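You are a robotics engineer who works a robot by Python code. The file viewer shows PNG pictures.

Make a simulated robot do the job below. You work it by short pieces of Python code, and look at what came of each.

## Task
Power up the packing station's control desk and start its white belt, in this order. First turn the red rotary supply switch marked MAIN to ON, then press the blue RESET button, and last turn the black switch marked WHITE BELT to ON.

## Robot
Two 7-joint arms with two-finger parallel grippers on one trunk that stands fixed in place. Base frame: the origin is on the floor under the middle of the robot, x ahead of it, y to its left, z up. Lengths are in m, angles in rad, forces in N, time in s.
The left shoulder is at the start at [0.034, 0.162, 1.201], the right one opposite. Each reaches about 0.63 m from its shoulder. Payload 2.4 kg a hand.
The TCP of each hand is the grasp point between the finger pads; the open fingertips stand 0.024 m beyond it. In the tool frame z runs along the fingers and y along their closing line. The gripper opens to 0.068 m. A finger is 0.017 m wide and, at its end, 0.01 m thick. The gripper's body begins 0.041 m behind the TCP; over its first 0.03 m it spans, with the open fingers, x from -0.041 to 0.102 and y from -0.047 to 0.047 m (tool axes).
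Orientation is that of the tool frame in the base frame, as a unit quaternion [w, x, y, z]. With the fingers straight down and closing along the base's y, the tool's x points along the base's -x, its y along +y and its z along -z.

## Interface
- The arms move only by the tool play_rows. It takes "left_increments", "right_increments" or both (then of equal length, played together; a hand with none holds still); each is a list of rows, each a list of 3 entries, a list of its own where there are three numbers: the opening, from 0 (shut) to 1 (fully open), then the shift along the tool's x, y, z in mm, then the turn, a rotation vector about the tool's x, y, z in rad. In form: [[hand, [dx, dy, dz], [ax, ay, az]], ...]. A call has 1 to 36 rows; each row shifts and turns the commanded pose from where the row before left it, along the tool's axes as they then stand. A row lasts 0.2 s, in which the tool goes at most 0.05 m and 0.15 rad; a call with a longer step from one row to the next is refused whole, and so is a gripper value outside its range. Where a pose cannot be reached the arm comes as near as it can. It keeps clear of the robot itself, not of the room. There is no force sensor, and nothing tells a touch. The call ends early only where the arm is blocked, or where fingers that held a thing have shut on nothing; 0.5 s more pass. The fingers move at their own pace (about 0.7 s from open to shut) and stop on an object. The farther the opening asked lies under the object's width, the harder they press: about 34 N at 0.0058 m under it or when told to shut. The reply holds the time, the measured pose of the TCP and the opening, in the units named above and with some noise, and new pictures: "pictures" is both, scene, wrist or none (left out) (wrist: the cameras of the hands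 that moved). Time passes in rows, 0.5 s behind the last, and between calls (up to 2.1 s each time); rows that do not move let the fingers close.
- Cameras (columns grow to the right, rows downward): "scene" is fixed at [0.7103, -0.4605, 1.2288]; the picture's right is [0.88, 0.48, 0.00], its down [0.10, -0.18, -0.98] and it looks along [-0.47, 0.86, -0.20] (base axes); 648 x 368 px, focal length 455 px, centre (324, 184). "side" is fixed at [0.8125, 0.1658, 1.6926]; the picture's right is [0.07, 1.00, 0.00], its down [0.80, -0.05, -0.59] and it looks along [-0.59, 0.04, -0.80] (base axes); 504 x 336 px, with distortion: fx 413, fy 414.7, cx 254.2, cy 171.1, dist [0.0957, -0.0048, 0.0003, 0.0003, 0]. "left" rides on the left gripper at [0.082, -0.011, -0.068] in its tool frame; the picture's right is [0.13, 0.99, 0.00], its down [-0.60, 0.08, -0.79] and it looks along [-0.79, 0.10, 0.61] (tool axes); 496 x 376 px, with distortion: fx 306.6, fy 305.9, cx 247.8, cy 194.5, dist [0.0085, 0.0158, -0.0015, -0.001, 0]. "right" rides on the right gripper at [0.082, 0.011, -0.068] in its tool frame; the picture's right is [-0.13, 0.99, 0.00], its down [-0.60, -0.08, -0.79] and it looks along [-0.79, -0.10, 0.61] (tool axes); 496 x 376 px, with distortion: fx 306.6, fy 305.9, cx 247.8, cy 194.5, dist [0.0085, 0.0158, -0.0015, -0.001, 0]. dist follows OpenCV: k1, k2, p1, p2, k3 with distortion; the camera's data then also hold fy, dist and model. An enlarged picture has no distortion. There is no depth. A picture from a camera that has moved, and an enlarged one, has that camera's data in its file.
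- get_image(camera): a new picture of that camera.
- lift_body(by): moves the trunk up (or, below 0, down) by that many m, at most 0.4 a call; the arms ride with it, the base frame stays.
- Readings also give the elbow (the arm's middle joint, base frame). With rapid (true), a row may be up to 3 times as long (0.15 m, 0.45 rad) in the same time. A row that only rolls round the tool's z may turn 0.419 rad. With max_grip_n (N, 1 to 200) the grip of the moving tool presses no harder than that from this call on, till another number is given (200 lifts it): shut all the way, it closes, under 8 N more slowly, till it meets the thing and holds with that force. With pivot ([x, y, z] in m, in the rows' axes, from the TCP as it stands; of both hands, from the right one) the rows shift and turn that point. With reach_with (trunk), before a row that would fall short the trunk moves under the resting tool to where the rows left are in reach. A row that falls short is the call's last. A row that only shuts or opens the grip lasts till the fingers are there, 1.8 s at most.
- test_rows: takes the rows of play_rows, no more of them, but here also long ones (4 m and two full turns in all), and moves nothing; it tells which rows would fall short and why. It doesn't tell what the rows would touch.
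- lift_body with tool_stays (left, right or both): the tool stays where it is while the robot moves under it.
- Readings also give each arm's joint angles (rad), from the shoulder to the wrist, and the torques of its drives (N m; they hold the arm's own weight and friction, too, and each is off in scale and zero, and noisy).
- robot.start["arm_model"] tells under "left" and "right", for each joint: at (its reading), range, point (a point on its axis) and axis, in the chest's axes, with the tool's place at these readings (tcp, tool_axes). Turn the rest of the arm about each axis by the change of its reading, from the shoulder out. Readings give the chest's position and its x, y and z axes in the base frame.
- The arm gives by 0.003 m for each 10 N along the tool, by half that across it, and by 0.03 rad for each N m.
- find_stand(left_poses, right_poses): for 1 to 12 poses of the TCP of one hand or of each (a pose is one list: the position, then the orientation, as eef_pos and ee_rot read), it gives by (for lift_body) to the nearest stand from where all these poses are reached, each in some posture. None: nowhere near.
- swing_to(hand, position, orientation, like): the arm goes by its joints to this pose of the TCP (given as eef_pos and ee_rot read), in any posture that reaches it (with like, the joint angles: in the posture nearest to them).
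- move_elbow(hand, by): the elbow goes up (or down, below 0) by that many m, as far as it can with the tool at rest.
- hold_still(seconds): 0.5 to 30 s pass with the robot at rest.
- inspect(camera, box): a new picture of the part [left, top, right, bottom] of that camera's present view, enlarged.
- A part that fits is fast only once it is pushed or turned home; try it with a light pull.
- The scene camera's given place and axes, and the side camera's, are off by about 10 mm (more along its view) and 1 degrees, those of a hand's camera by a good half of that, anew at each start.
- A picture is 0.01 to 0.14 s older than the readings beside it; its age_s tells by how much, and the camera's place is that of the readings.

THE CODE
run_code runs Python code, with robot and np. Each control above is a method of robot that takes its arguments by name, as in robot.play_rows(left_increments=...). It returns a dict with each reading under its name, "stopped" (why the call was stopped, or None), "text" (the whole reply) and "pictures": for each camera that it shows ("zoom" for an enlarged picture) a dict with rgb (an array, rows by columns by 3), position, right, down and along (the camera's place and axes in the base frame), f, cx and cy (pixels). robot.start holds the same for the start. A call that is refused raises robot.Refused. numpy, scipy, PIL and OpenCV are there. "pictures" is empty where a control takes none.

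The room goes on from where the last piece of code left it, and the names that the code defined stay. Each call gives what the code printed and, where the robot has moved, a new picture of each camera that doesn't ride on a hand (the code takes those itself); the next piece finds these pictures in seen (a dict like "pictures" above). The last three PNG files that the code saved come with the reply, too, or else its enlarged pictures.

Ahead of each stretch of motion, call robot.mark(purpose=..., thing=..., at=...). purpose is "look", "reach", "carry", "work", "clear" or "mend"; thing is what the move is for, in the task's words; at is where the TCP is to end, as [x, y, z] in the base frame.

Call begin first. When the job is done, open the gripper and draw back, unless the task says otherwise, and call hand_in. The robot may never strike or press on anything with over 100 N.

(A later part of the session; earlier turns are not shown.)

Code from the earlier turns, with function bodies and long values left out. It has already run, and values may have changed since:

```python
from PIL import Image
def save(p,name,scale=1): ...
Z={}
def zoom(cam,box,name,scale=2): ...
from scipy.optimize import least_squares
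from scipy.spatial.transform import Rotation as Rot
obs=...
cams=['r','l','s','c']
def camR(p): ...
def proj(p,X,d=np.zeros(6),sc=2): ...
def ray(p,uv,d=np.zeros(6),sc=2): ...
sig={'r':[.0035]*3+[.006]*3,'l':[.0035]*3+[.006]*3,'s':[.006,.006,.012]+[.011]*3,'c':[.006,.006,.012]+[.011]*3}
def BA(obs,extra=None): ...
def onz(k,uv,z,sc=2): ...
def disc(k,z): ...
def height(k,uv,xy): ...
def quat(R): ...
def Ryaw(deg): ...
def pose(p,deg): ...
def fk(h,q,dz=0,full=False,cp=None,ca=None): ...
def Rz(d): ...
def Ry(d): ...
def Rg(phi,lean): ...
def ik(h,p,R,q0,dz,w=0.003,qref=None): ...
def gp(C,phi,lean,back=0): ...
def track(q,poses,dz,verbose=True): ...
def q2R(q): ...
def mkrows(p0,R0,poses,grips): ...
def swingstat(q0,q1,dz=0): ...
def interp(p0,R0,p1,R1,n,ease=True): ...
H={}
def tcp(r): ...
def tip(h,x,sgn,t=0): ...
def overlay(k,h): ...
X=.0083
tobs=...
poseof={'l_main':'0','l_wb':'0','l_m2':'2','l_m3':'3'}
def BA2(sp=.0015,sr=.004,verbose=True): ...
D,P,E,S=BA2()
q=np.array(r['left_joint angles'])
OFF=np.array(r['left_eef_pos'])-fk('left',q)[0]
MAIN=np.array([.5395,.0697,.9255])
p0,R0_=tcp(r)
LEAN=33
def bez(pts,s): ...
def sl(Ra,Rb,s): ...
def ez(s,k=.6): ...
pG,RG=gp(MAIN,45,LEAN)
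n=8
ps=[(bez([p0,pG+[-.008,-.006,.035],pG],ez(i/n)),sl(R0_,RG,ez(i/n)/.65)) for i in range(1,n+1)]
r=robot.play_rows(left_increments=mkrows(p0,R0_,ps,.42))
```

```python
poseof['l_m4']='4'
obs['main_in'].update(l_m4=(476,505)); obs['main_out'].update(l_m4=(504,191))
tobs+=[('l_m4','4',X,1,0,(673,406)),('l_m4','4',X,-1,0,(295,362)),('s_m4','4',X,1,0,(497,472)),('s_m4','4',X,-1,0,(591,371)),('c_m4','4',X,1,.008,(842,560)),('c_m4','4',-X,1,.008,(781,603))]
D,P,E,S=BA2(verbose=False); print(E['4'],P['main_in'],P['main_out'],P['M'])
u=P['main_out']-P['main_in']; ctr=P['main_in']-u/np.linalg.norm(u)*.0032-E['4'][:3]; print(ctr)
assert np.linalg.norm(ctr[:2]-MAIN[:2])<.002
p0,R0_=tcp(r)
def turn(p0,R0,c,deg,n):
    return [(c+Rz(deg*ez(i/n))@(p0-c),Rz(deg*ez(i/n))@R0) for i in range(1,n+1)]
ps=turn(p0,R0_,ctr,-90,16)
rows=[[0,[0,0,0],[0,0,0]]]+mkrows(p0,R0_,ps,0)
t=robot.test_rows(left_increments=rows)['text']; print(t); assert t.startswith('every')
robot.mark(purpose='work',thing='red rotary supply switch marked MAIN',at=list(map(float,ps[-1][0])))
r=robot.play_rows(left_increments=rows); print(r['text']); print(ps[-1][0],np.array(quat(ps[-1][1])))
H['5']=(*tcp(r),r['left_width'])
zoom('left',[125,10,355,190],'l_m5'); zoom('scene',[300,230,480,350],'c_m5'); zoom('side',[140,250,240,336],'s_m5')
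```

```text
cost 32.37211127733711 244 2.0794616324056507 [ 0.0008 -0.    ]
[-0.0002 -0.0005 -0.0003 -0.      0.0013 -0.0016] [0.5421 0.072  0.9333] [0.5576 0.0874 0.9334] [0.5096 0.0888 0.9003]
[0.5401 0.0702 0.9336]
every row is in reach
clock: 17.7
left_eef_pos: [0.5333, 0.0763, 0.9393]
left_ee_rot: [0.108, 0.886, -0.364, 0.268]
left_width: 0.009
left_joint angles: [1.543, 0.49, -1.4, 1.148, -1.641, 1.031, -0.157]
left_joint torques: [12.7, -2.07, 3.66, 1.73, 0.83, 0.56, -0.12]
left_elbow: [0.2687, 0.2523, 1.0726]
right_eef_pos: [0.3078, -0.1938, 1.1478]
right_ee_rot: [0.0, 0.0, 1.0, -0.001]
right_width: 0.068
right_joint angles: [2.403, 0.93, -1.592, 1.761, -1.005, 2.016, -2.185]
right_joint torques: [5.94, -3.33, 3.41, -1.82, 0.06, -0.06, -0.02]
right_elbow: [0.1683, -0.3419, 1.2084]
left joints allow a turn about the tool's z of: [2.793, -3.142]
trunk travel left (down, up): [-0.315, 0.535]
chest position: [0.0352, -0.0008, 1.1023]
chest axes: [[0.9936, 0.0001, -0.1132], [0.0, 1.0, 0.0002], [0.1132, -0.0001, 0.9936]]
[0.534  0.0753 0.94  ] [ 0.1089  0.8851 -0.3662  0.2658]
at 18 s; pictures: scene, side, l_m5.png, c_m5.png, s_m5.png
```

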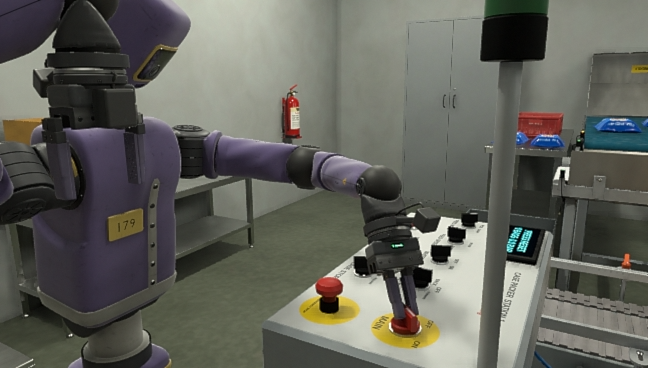

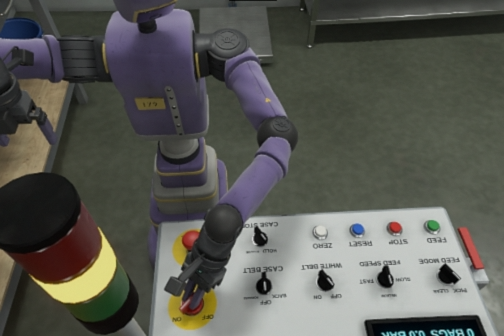

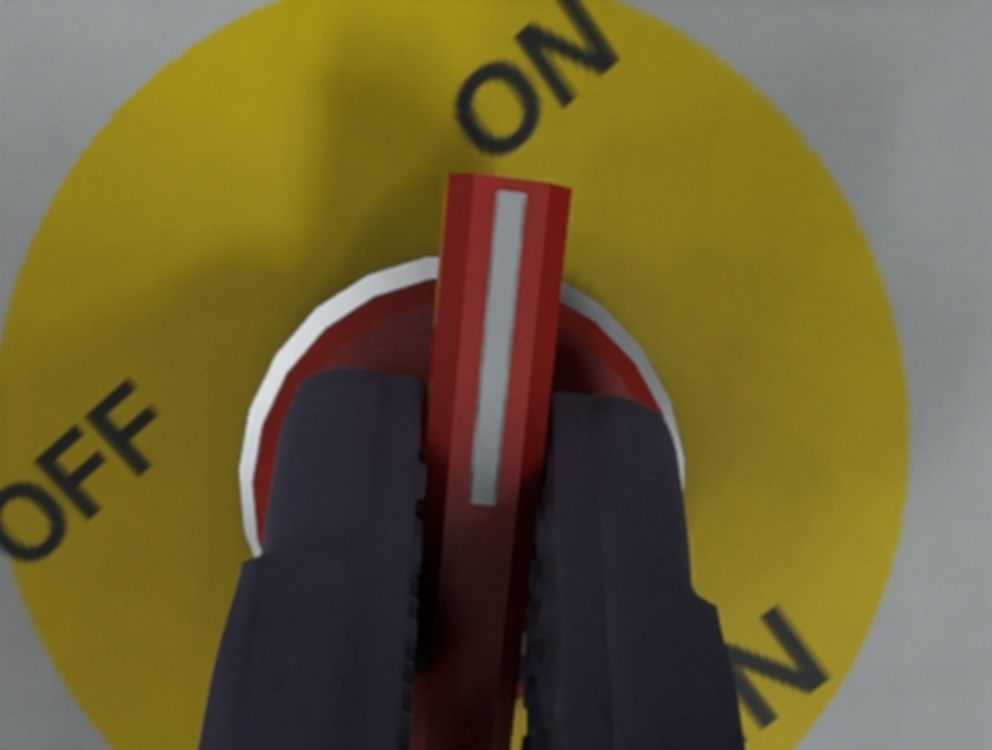

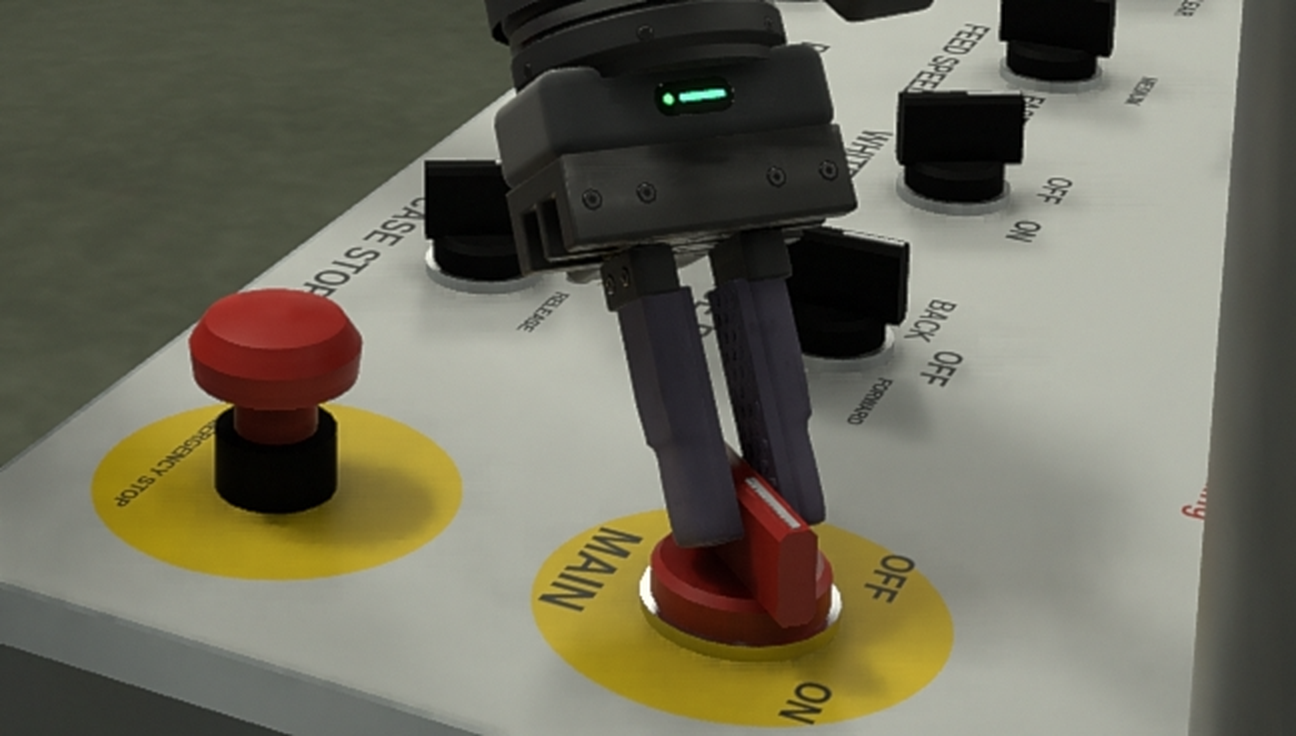

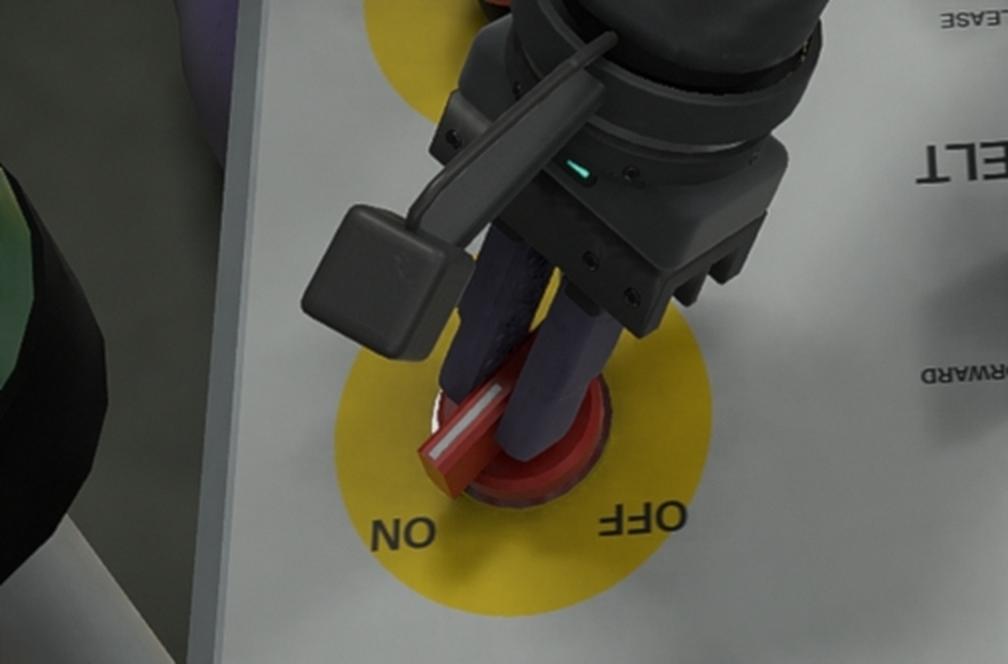

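```python
p_=robot.inspect(camera='scene',box=[480,212,580,272])['pictures']['zoom']; save(p_,'disp.png',1.5)
p0,R0_=tcp(r)
RS=P['reset'].copy(); print(RS)
RP=Rg(5,5); pP=RS-RP[:,2]*.024+[0,0,.018]
up=p0+[-.008,.010,.038]
ps1=[(p0+(up-p0)*.35,R0_),(up,R0_)]
n=12
ps2=[(bez([up,up+[-.02,.05,.045],pP+[.0,-.03,.075],pP],1-(1-i/n)**1.25),sl(R0_,RP,i/n/.85)) for i in range(1,n+1)]
rows=[[.36,[0,0,0],[0,0,0]]]+mkrows(p0,R0_,ps1+ps2,[.36]*4+[0]*10)
for x,w in zip(ps1+ps2,rows[1:]): print(x[0],round(np.linalg.norm(w[1])),round(np.linalg.norm(w[2]),3))
t=robot.test_rows(left_increments=rows)['text']; print(t); assert t.startswith('every')
robot.mark(purpose='reach',thing='blue RESET button',at=list(map(float,pP)))
r=robot.play_rows(left_increments=rows); print(r['text']); print(pP,np.array(quat(RP)))
H['6']=(*tcp(r),r['left_width'])
zoom('left',[115,0,355,182],'l_r6'); zoom('scene',[350,200,458,262],'c_r6')
```

```text
[0.4059 0.4197 0.9141]
[0.5305 0.0798 0.9526] 14 0.0
[0.5253 0.0863 0.9773] 26 0.0
[0.5167 0.1078 0.99  ] 26 0.097
[0.5045 0.1386 0.9999] 35 0.097
[0.4899 0.1755 1.0068] 40 0.097
[0.4743 0.2155 1.0108] 43 0.097
[0.4587 0.2561 1.0117] 43 0.097
[0.444  0.295  1.0098] 42 0.097
[0.431  0.3303 1.005 ] 38 0.097
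[0.4203 0.3607 0.9977] 33 0.097
[0.4123 0.385  0.9882] 27 0.097
[0.407  0.4028 0.9772] 22 0.097
[0.4044 0.4142 0.9656] 16 0.019
[0.4038 0.4195 0.956 ] 11 0.0
every row is in reach
clock: 22.2
left_eef_pos: [0.407, 0.4181, 0.9581]
left_ee_rot: [0.0, 0.998, 0.041, 0.042]
left_width: 0.0
left_joint angles: [1.66, 1.126, -1.422, 1.026, -1.641, 1.593, -0.024]
left_joint torques: [9.69, -0.12, 3.33, 0.39, 0.05, -0.09, 0.03]
left_elbow: [0.1706, 0.3669, 1.1068]
right_eef_pos: [0.3066, -0.191, 1.1472]
right_ee_rot: [0.0, 0.0, 1.0, -0.001]
right_width: 0.068
right_joint angles: [2.396, 0.923, -1.595, 1.747, -1.012, 2.014, -2.194]
right_joint torques: [6.65, -2.73, 3.26, -1.4, 0.08, -0.03, 0.03]
right_elbow: [0.1713, -0.3385, 1.2062]
left joints allow a turn about the tool's z of: [2.967, -2.967]
trunk travel left (down, up): [-0.315, 0.535]
chest position: [0.0305, 0.0014, 1.1028]
chest axes: [[0.9939, -0.0001, -0.1099], [0.0, 1.0, -0.0009], [0.1099, 0.0009, 0.9939]]
[0.4038 0.4195 0.956 ] [-0.0019  0.9981  0.0436  0.0436]
at 22 s; pictures: scene, side, disp.png, l_r6.png, c_r6.png
```

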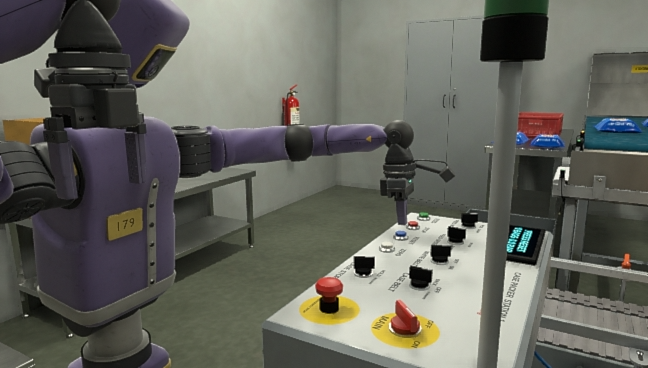

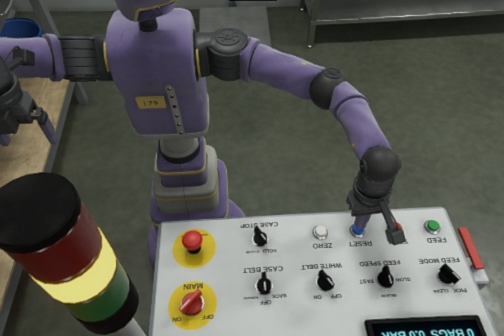

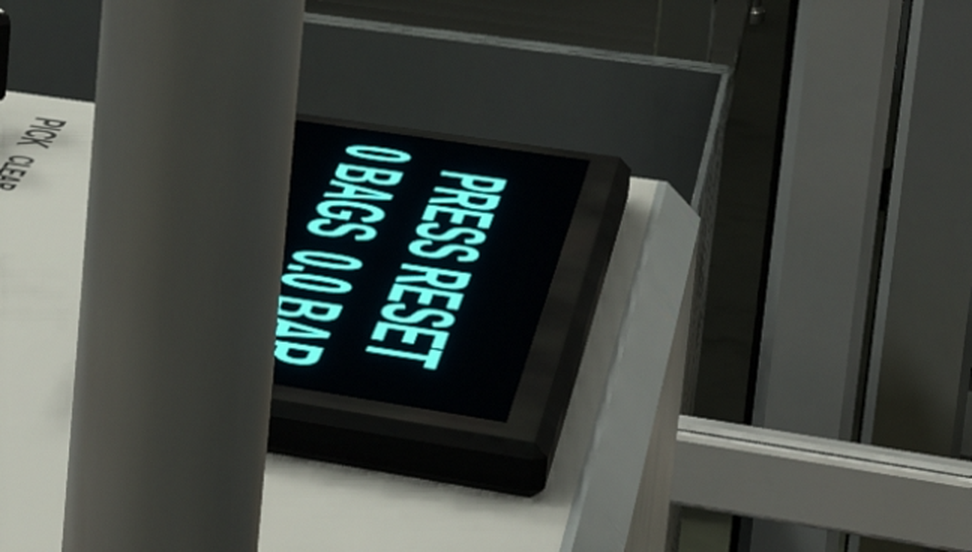

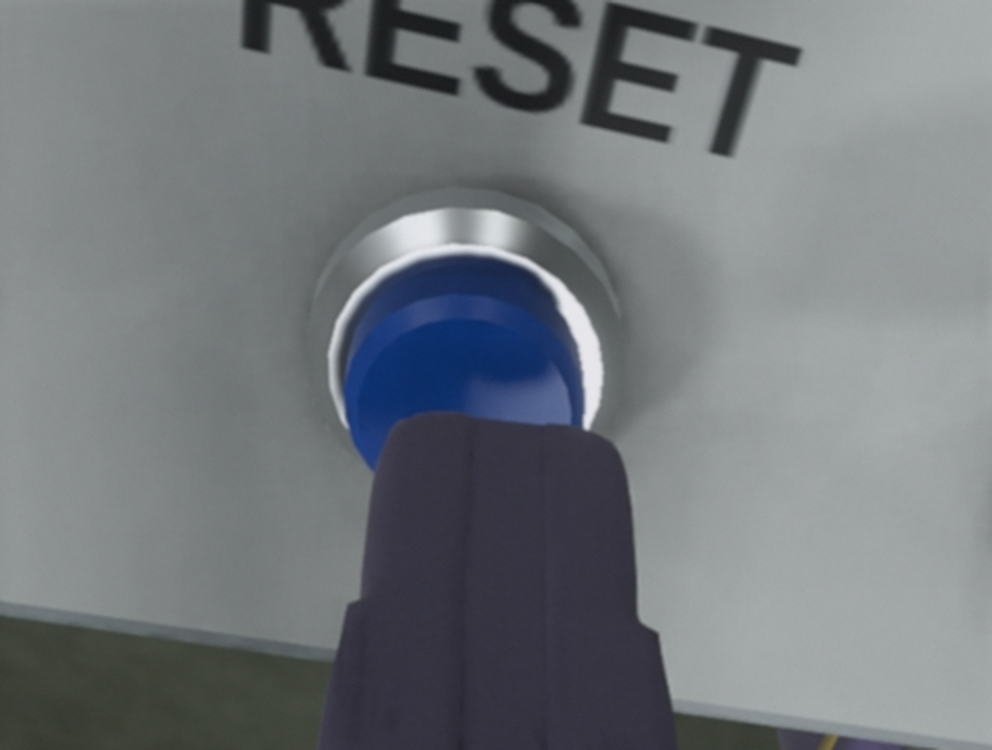

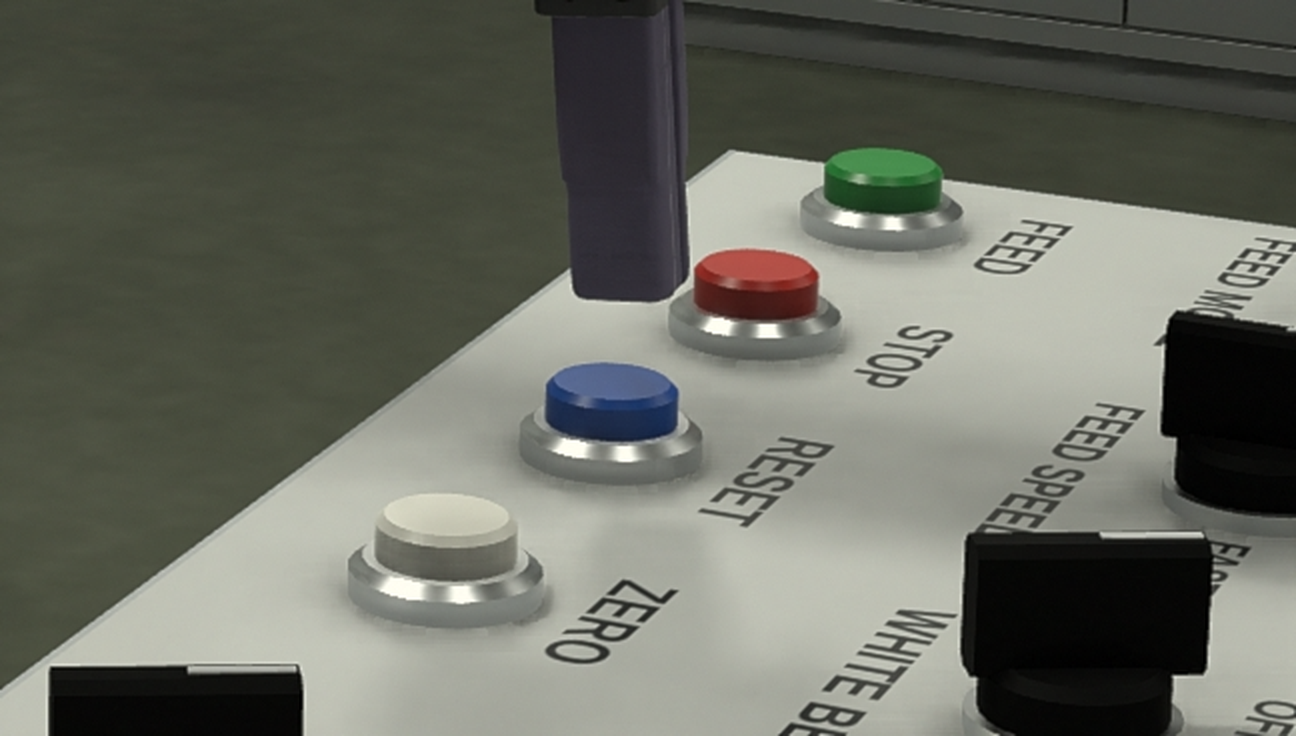

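```python
poseof['l_r6']='6'
obs['rT'].update(l_r6=(802,49))
tobs+=[('c_r6','6',X,1,.008,(665,301)),('c_r6','6',-X,1,.008,(573,299))]
D,P,E,S=BA2(verbose=False); print(E['6'],P['reset'],P['wb_in'],P['wb_out'])
p0,R0_=tcp(r)
tgt=P['reset']-E['6'][:3]-R0_[:,2]*.024
print(tgt-p0); assert np.linalg.norm((tgt-p0)[:2])<.007
ps=[(tgt+[0,0,z],R0_) for z in (.009,.002,-.003,-.007)]
robot.mark(purpose='work',thing='blue RESET button',at=list(map(float,ps[-1][0])))
r=robot.play_rows(left_increments=mkrows(p0,R0_,ps,0)); print(r['text']); print(ps[-1][0]); cmd=ps[-1]
p_=robot.inspect(camera='scene',box=[480,212,580,272])['pictures']['zoom']; save(p_,'disp.png',1)
zoom('scene',[350,200,458,262],'c_r7')
```

```text
cost 32.90523219323804 262 2.069913984972652 [ 0.0008 -0.    ]
[ 0.0006 -0.0006 -0.0006 -0.0002 -0.0003  0.    ] [0.4056 0.42   0.9144] [0.5179 0.3314 0.9333] [0.5319 0.339  0.9333]
[-0.0041  0.0024 -0.0192]
clock: 23.1
left_eef_pos: [0.4017, 0.4207, 0.9341]
left_ee_rot: [-0.001, 0.998, 0.041, 0.043]
left_width: 0.0
left_joint angles: [1.592, 1.155, -1.428, 1.058, -1.628, 1.52, -0.021]
left_joint torques: [3.88, -0.62, 1.08, 0.4, 0.48, 0.68, -0.01]
left_elbow: [0.1631, 0.3701, 1.0942]
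right_eef_pos: [0.3063, -0.1909, 1.1474]
right_ee_rot: [0.0, 0.0, 1.0, -0.001]
right_width: 0.068
right_joint angles: [2.395, 0.923, -1.595, 1.747, -1.014, 2.014, -2.196]
right_joint torques: [5.87, -2.95, 3.4, -1.48, 0.03, -0.08, -0.03]
right_elbow: [0.1713, -0.3385, 1.2062]
left joints allow a turn about the tool's z of: [2.967, -2.967]
trunk travel left (down, up): [-0.315, 0.535]
chest position: [0.03, 0.0014, 1.1031]
chest axes: [[0.994, 0.0, -0.1094], [-0.0001, 1.0, -0.0009], [0.1094, 0.0009, 0.994]]
[0.4029 0.4205 0.9319]
at 23 s; pictures: scene, side, disp.png, c_r7.png
```

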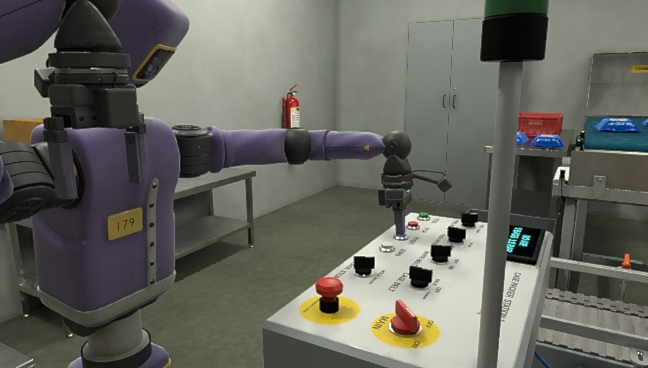

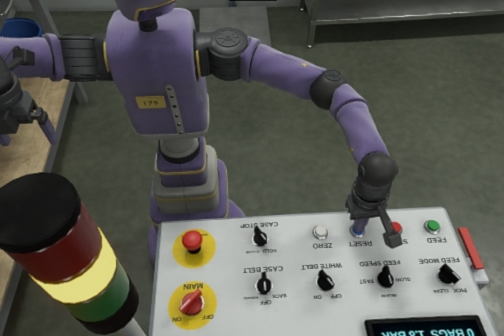

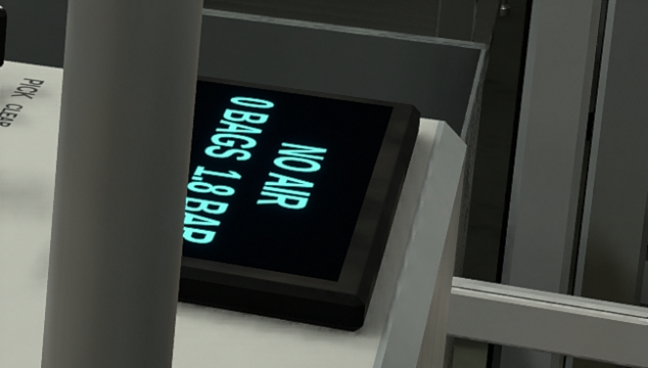

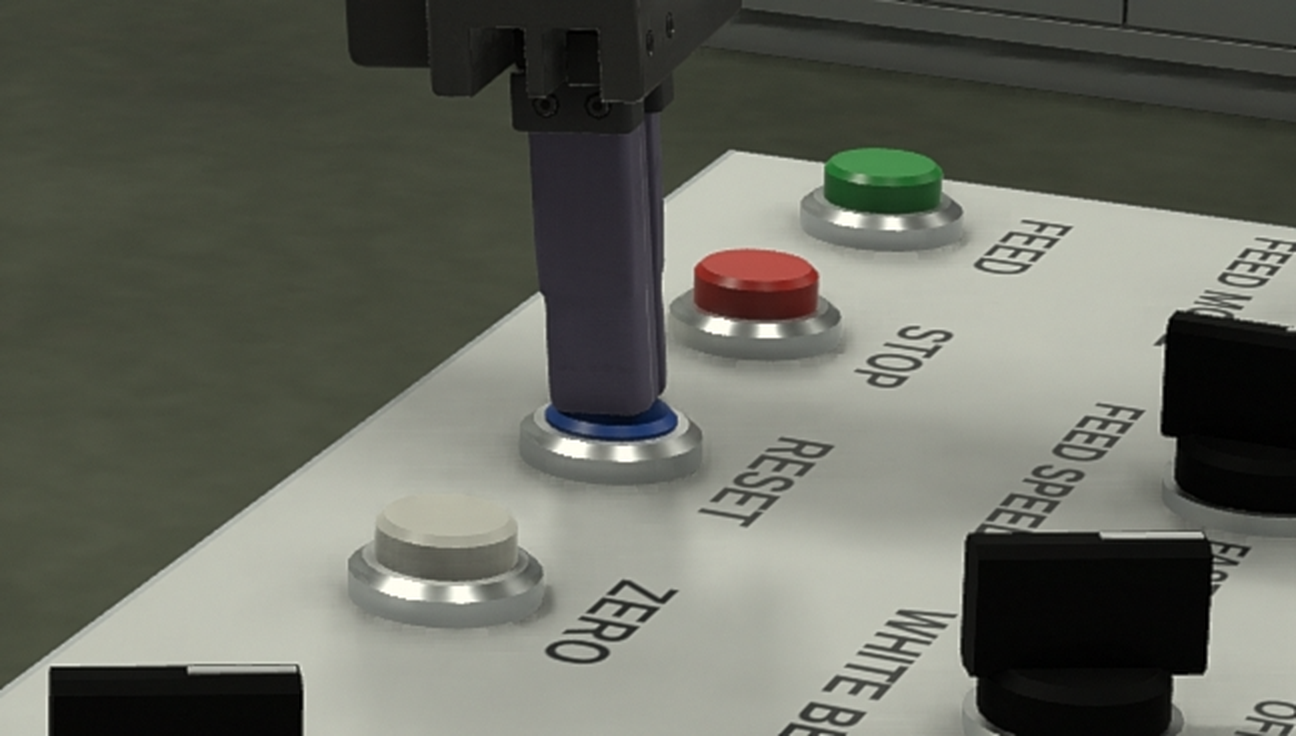

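```python
WB=np.array([.5157,.3305,.9255])
CP=np.array(r['chest position']); CA=np.array(r['chest axes']).T
q=np.array(r['left_joint angles']); OFF=np.array(r['left_eef_pos'])-fk('left',q)[0]; print(OFF)
LW=30
print(track(q,[('',gp(WB,a,LW)) for a in (30,0,-30)],0,False))
p0,R0_=tcp(r)
pG,RG=gp(WB,29.5,LW); pA=pG+[0,0,.001]
up=p0+[0,0,.018]; n=11
ps=[(up,R0_)]+[(bez([up,up+[0,0,.065],pA+[-.02,-.008,.085],pA],1-(1-i/n)**1.4),sl(R0_,RG,i/n/.7)) for i in range(1,n+1)]
rows=mkrows(p0,R0_,ps,[0]+[.42]*n)
for x,w in zip(ps,rows): print(x[0],round(np.linalg.norm(w[1])),round(np.linalg.norm(w[2]),3))
t=robot.test_rows(left_increments=mkrows(p0,R0_,ps+turn(pG,RG,WB,-63,10),.4))['text']; print(t); assert t.startswith('every')
robot.mark(purpose='reach',thing='black switch marked WHITE BELT',at=list(map(float,pG)))
r=robot.play_rows(left_increments=rows); print(r['text']); print(pG,np.array(quat(RG)))
H['8']=(*tcp(r),r['left_width'])
p_=robot.inspect(camera='scene',box=[480,212,580,272])['pictures']['zoom']; save(p_,'disp.png',1)
zoom('left',[125,10,355,190],'l_w8'); zoom('scene',[380,208,488,270],'c_w8')
```

```text
[ 0.0046  0.0024 -0.0035]
[(array([ 1.5434,  0.8883, -1.4057,  1.231 , -2.0766,  1.2649,  0.9159]), np.float64(1.8784514890312348e-05)), (array([ 1.4898,  0.9779, -1.3179,  1.1876, -1.8098,  1.1086,  0.2163]), np.float64(1.4832904078205975e-05)), (array([ 1.4638,  0.8794, -1.1672,  0.8313, -1.5215,  1.2272, -0.6508]), np.float64(2.7537375549190867e-05))]
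[0.4017 0.4207 0.9521] 18 0.0
[0.4055 0.4163 0.9738] 22 0.08
[0.415  0.4054 0.9892] 21 0.08
[0.4282 0.3909 0.9988] 22 0.08
[0.443  0.3751 1.0027] 22 0.08
[0.458  0.36   1.0016] 21 0.08
[0.472  0.347  0.9961] 20 0.08
[0.4842 0.3369 0.987 ] 18 0.08
[0.494  0.3302 0.9753] 17 0.056
[0.5012 0.3267 0.9623] 15 0.0
[0.506  0.3259 0.9498] 13 0.0
[0.5083 0.3263 0.9412] 9 0.0
every row is in reach
clock: 26.7
left_eef_pos: [0.5099, 0.3264, 0.9365]
left_ee_rot: [-0.064, 0.935, 0.243, 0.249]
left_width: 0.0291
left_joint angles: [1.604, 0.904, -1.517, 1.237, -2.021, 1.213, 0.922]
left_joint torques: [11.49, -0.02, 3.88, -0.03, -0.12, -0.31, 0.02]
left_elbow: [0.2153, 0.3335, 1.0876]
right_eef_pos: [0.3066, -0.1915, 1.1472]
right_ee_rot: [0.0, 0.0, 1.0, -0.001]
right_width: 0.068
right_joint angles: [2.4, 0.922, -1.593, 1.745, -1.011, 2.018, -2.194]
right_joint torques: [6.64, -2.25, 3.37, -1.46, 0.04, -0.02, -0.01]
right_elbow: [0.1695, -0.3385, 1.2074]
left joints allow a turn about the tool's z of: [4.014, -2.094]
trunk travel left (down, up): [-0.315, 0.535]
chest position: [0.0308, 0.0008, 1.1001]
chest axes: [[0.9938, -0.0001, -0.1109], [0.0, 1.0, -0.0005], [0.1109, 0.0005, 0.9938]]
[0.5083 0.3263 0.9402] [-0.0659  0.9341  0.2459  0.2503]
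at 27 s; pictures: scene, side, disp.png, l_w8.png, c_w8.png
```

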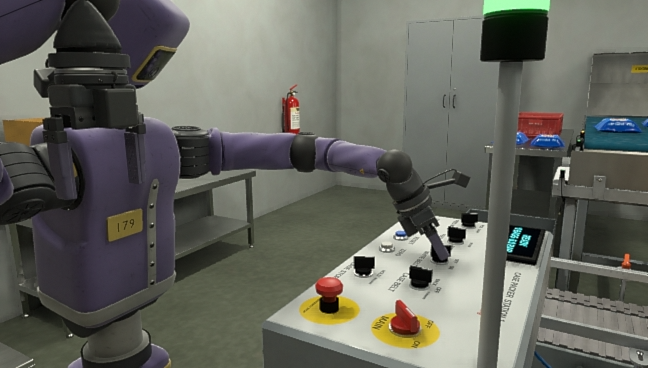

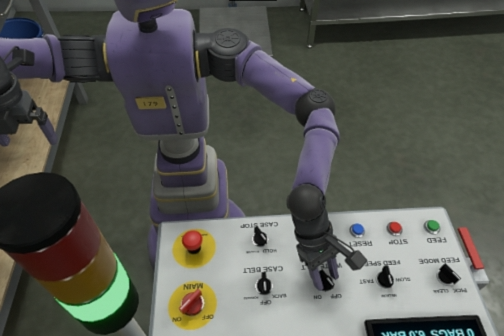

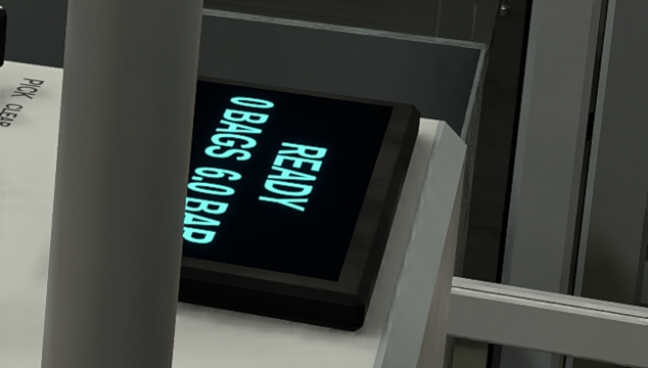

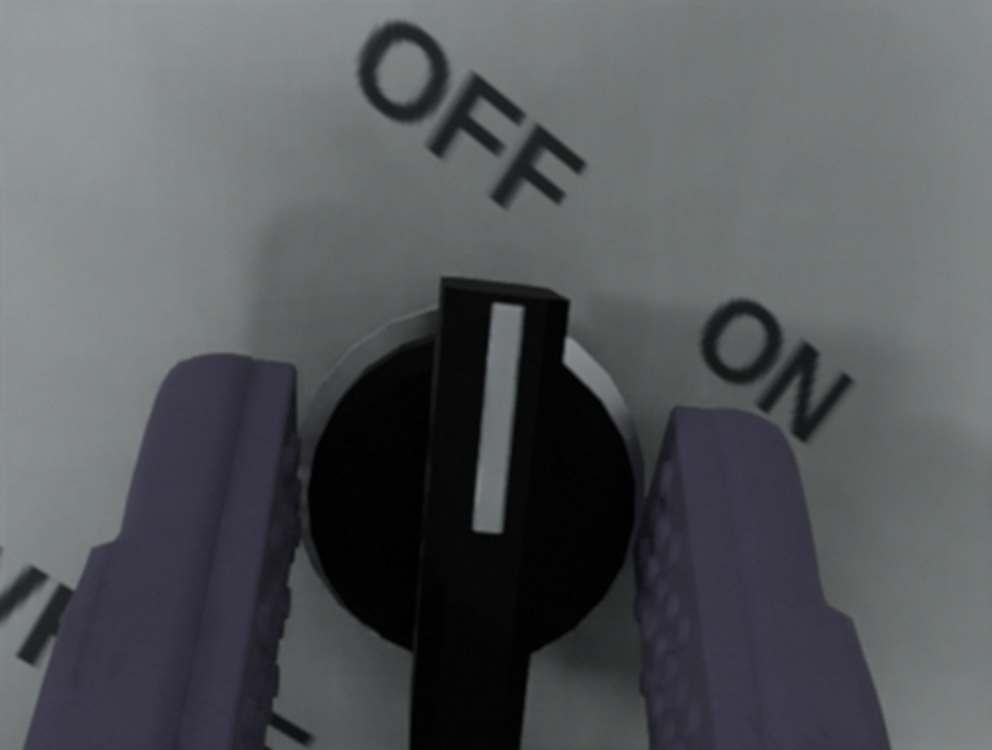

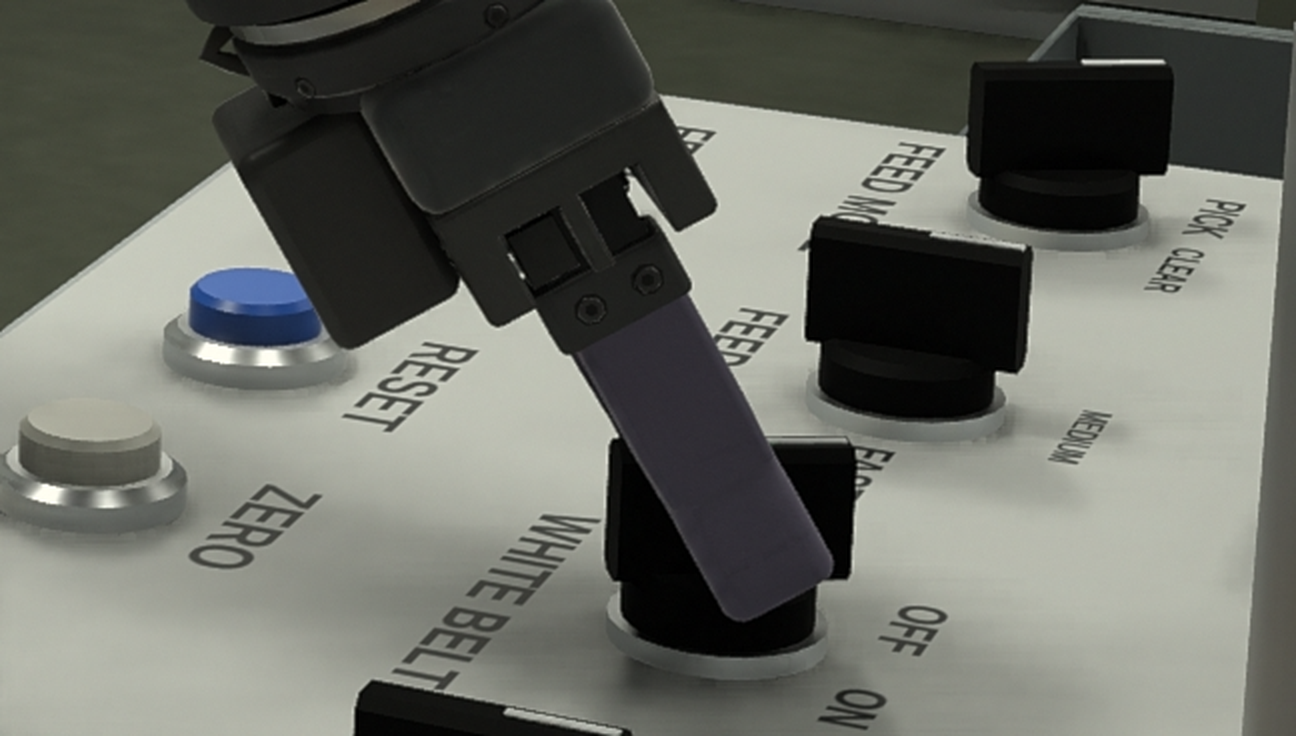

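```python
poseof['l_w8']='8'
obs['wb_in'].update(l_w8=(487,532)); obs['wb_out'].update(l_w8=(508,304)); obs['wOFF'].update(l_w8=(403,72)); obs['wON'].update(l_w8=(741,342))
tobs+=[('c_w8','8',X,1,.008,(837,573)),('c_w8','8',-X,1,.008,(735,626))]
D,P,E,S=BA2(verbose=False); print(E['8'],P['wb_in'],P['wb_out'])
u=P['wb_out']-P['wb_in']; print(np.degrees(np.arctan2(u[1],u[0])))
ring=np.array([onz('l_w8',uv,.911)[:2] for uv in [(308,490),(335,410),(385,360),(600,405),(634,490),(622,565),(575,627),(385,636),(325,570)]])
s=least_squares(lambda x:np.linalg.norm(ring-x[:2],axis=1)-x[2],np.r_[ring.mean(0),.015]); print('hub',s.x,P['wb_in']-u/np.linalg.norm(u)*.0023-E['8'][:3])
ctr=np.r_[s.x[:2],.9255]; assert np.linalg.norm(ctr-WB)<.0025
B0=robot.inspect(camera='scene',box=[530,280,648,350])['pictures']['zoom']
p0,R0_=tcp(r)
pG=ctr-R0_[:,2]*.017; print(pG-p0)
ps=turn(pG,R0_,ctr,-60,11)
rows=mkrows(p0,R0_,[(pG,R0_),(pG,R0_)]+ps,[.42]+[0]*12)
t=robot.test_rows(left_increments=rows)['text']; print(t); assert t.startswith('every')
robot.mark(purpose='work',thing='black switch marked WHITE BELT',at=list(map(float,ps[-1][0])))
r=robot.play_rows(left_increments=rows); print(r['text']); print(ps[-1][0],np.array(quat(ps[-1][1])))
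p_=robot.inspect(camera='scene',box=[480,212,580,272])['pictures']['zoom']; save(p_,'disp.png',1)
zoom('left',[125,10,355,190],'l_w9')
B1=robot.inspect(camera='scene',box=[530,280,648,350])['pictures']['zoom']
Image.fromarray(np.vstack([B0['rgb'],B1['rgb']])).save('belt.png')
```

```text
cost 41.417099407597235 280 2.946527960972238 [0.0008 0.    ]
[-0.0004  0.0008  0.0002  0.0001 -0.0016 -0.0028] [0.5179 0.3311 0.9334] [0.5318 0.3389 0.9333]
29.305202630791243
hub [0.5157 0.329  0.0147] [0.5163 0.3292 0.9332]
[-0.0016 -0.0015  0.0038]
every row is in reach
clock: 29.8
left_eef_pos: [0.5061, 0.3337, 0.9406]
left_ee_rot: [0.066, 0.933, -0.252, 0.248]
left_width: 0.009
left_joint angles: [1.529, 0.911, -1.316, 0.864, -1.429, 1.185, -0.642]
left_joint torques: [12.3, -1.21, 3.21, 0.85, 0.33, -0.4, -0.25]
left_elbow: [0.2143, 0.3367, 1.0817]
right_eef_pos: [0.3061, -0.191, 1.1474]
right_ee_rot: [0.0, 0.0, 1.0, -0.001]
right_width: 0.068
right_joint angles: [2.398, 0.922, -1.593, 1.744, -1.011, 2.018, -2.194]
right_joint torques: [6.4, -2.52, 3.38, -1.66, 0.04, -0.05, -0.04]
right_elbow: [0.1695, -0.3385, 1.2074]
left joints allow a turn about the tool's z of: [2.269, -3.665]
trunk travel left (down, up): [-0.315, 0.535]
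chest position: [0.0314, -0.0001, 1.1009]
chest axes: [[0.9939, -0.0001, -0.1104], [0.0, 1.0, -0.0009], [0.1104, 0.0008, 0.9939]]
[0.5085 0.3333 0.9403] [ 0.0691  0.9315 -0.2571  0.2477]
at 30 s; pictures: scene, side, disp.png, l_w9.png, belt.png
```

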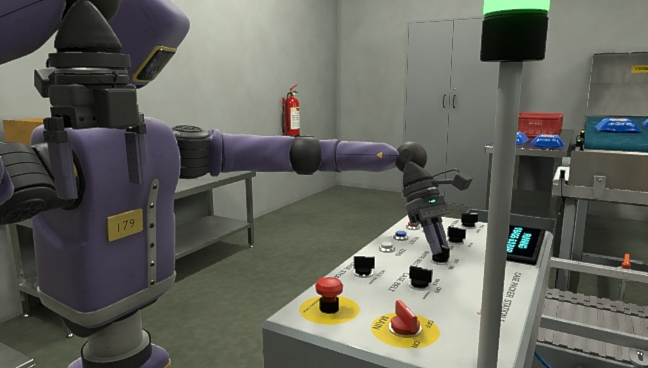

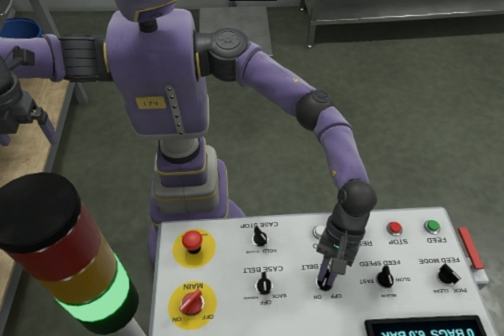

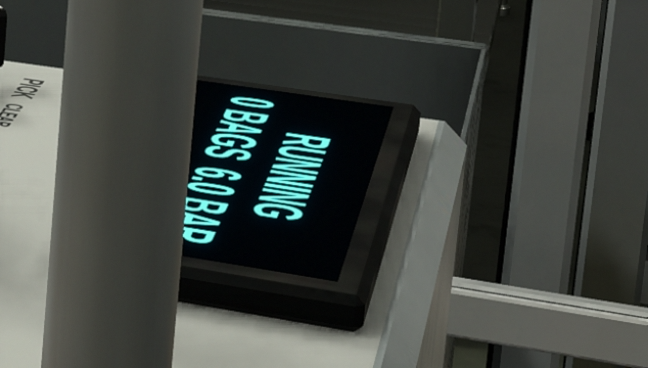

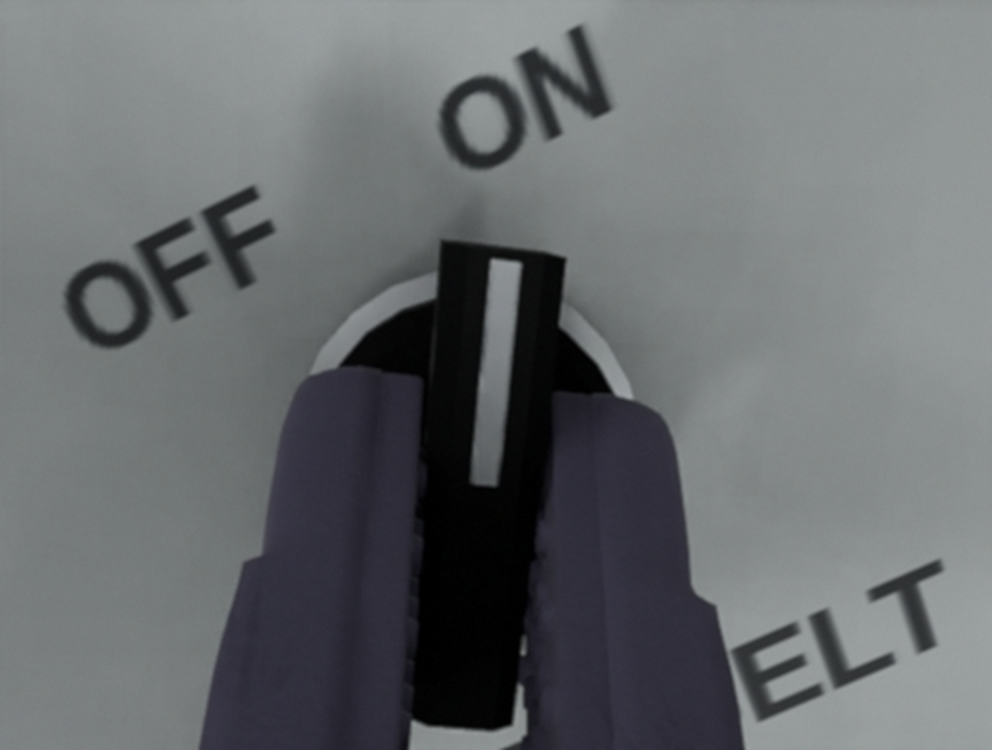

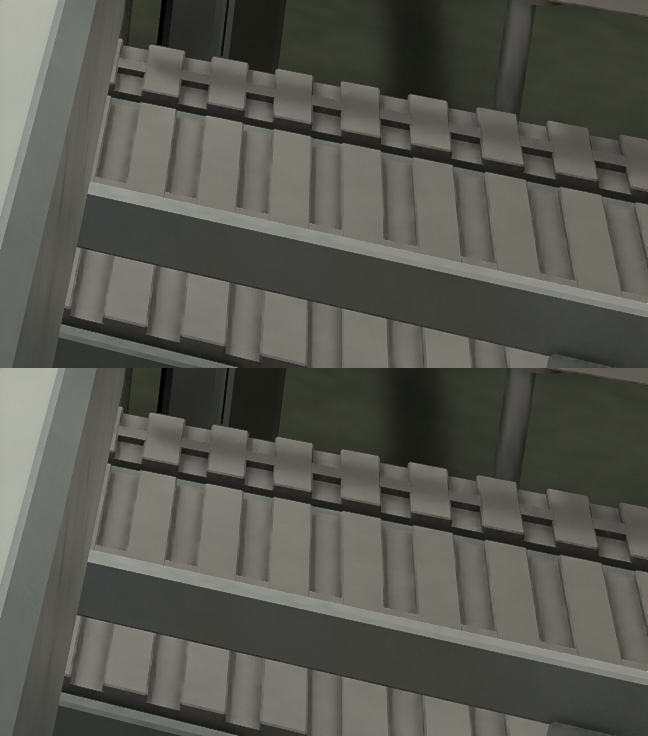

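```python
p0,R0_=tcp(r)
pEnd=np.array([.43,.36,1.08]); n=7
ps=[(bez([p0,p0-R0_[:,2]*.05+[0,0,.02],pEnd],ez(i/n)),R0_) for i in range(1,n+1)]
rows=[[.45,[0,0,0],[0,0,0]]]+mkrows(p0,R0_,ps,[.6]+[1]*(n-1))
t=robot.test_rows(left_increments=rows)['text']; print(t); assert t.startswith('every')
robot.mark(purpose='clear',thing='black switch marked WHITE BELT',at=list(map(float,pEnd)))
r=robot.play_rows(left_increments=rows); print(r['stopped'],r['left_eef_pos'],r['left_width'])
p_=robot.inspect(camera='scene',box=[480,212,580,272])['pictures']['zoom']; save(p_,'disp.png',1)
zoom('side',[150,200,345,336],'s_end1'); zoom('side',[290,200,490,336],'s_end2')
```

```text
every row is in reach
None [0.4308, 0.3592, 1.0798] 0.068
at 33 s; pictures: scene, side, disp.png, s_end1.png, s_end2.png
```

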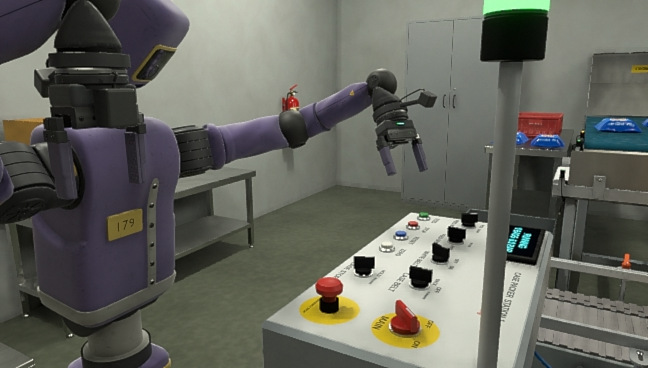

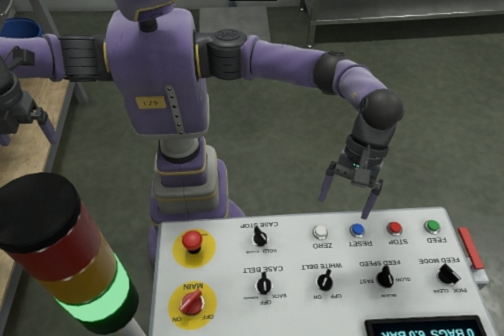

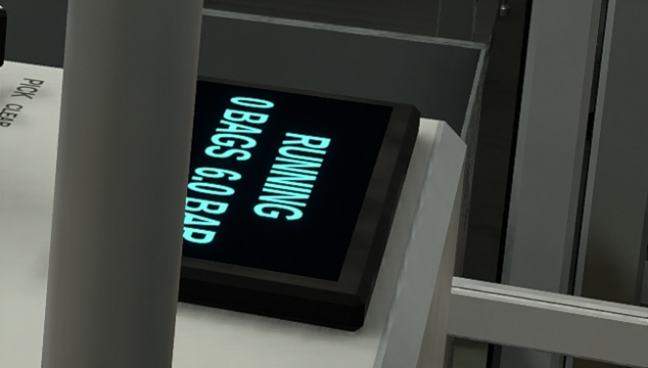

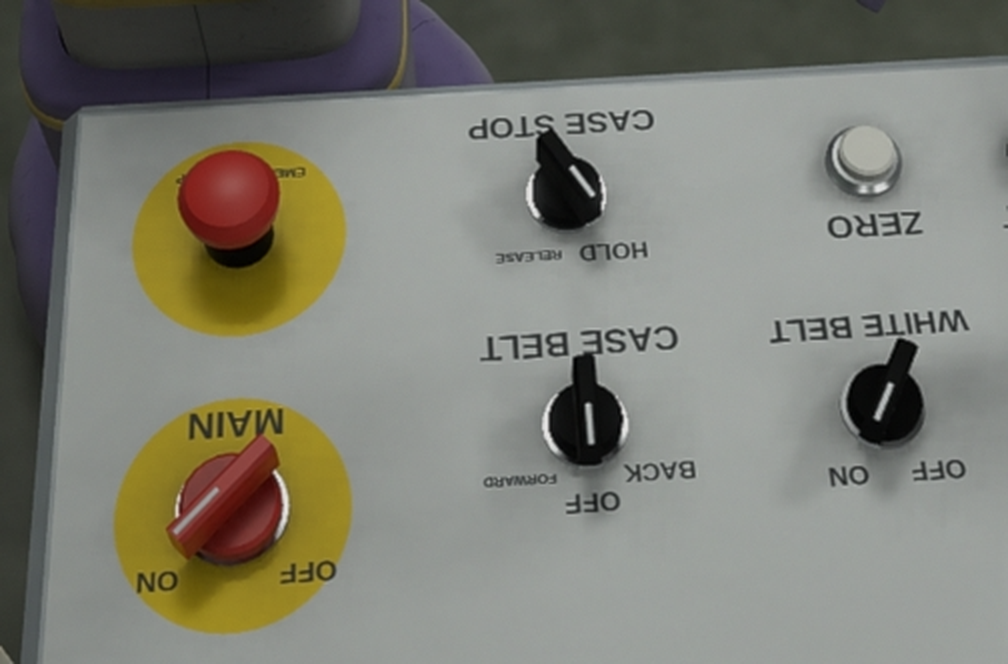

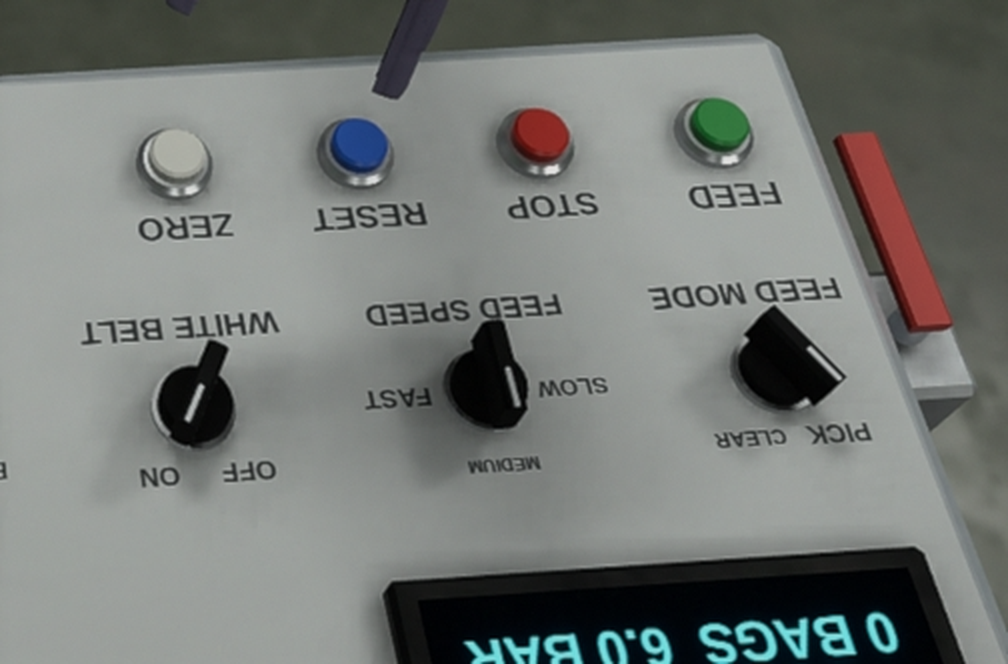

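Request:
hand_in()

```text
Handed in.
```

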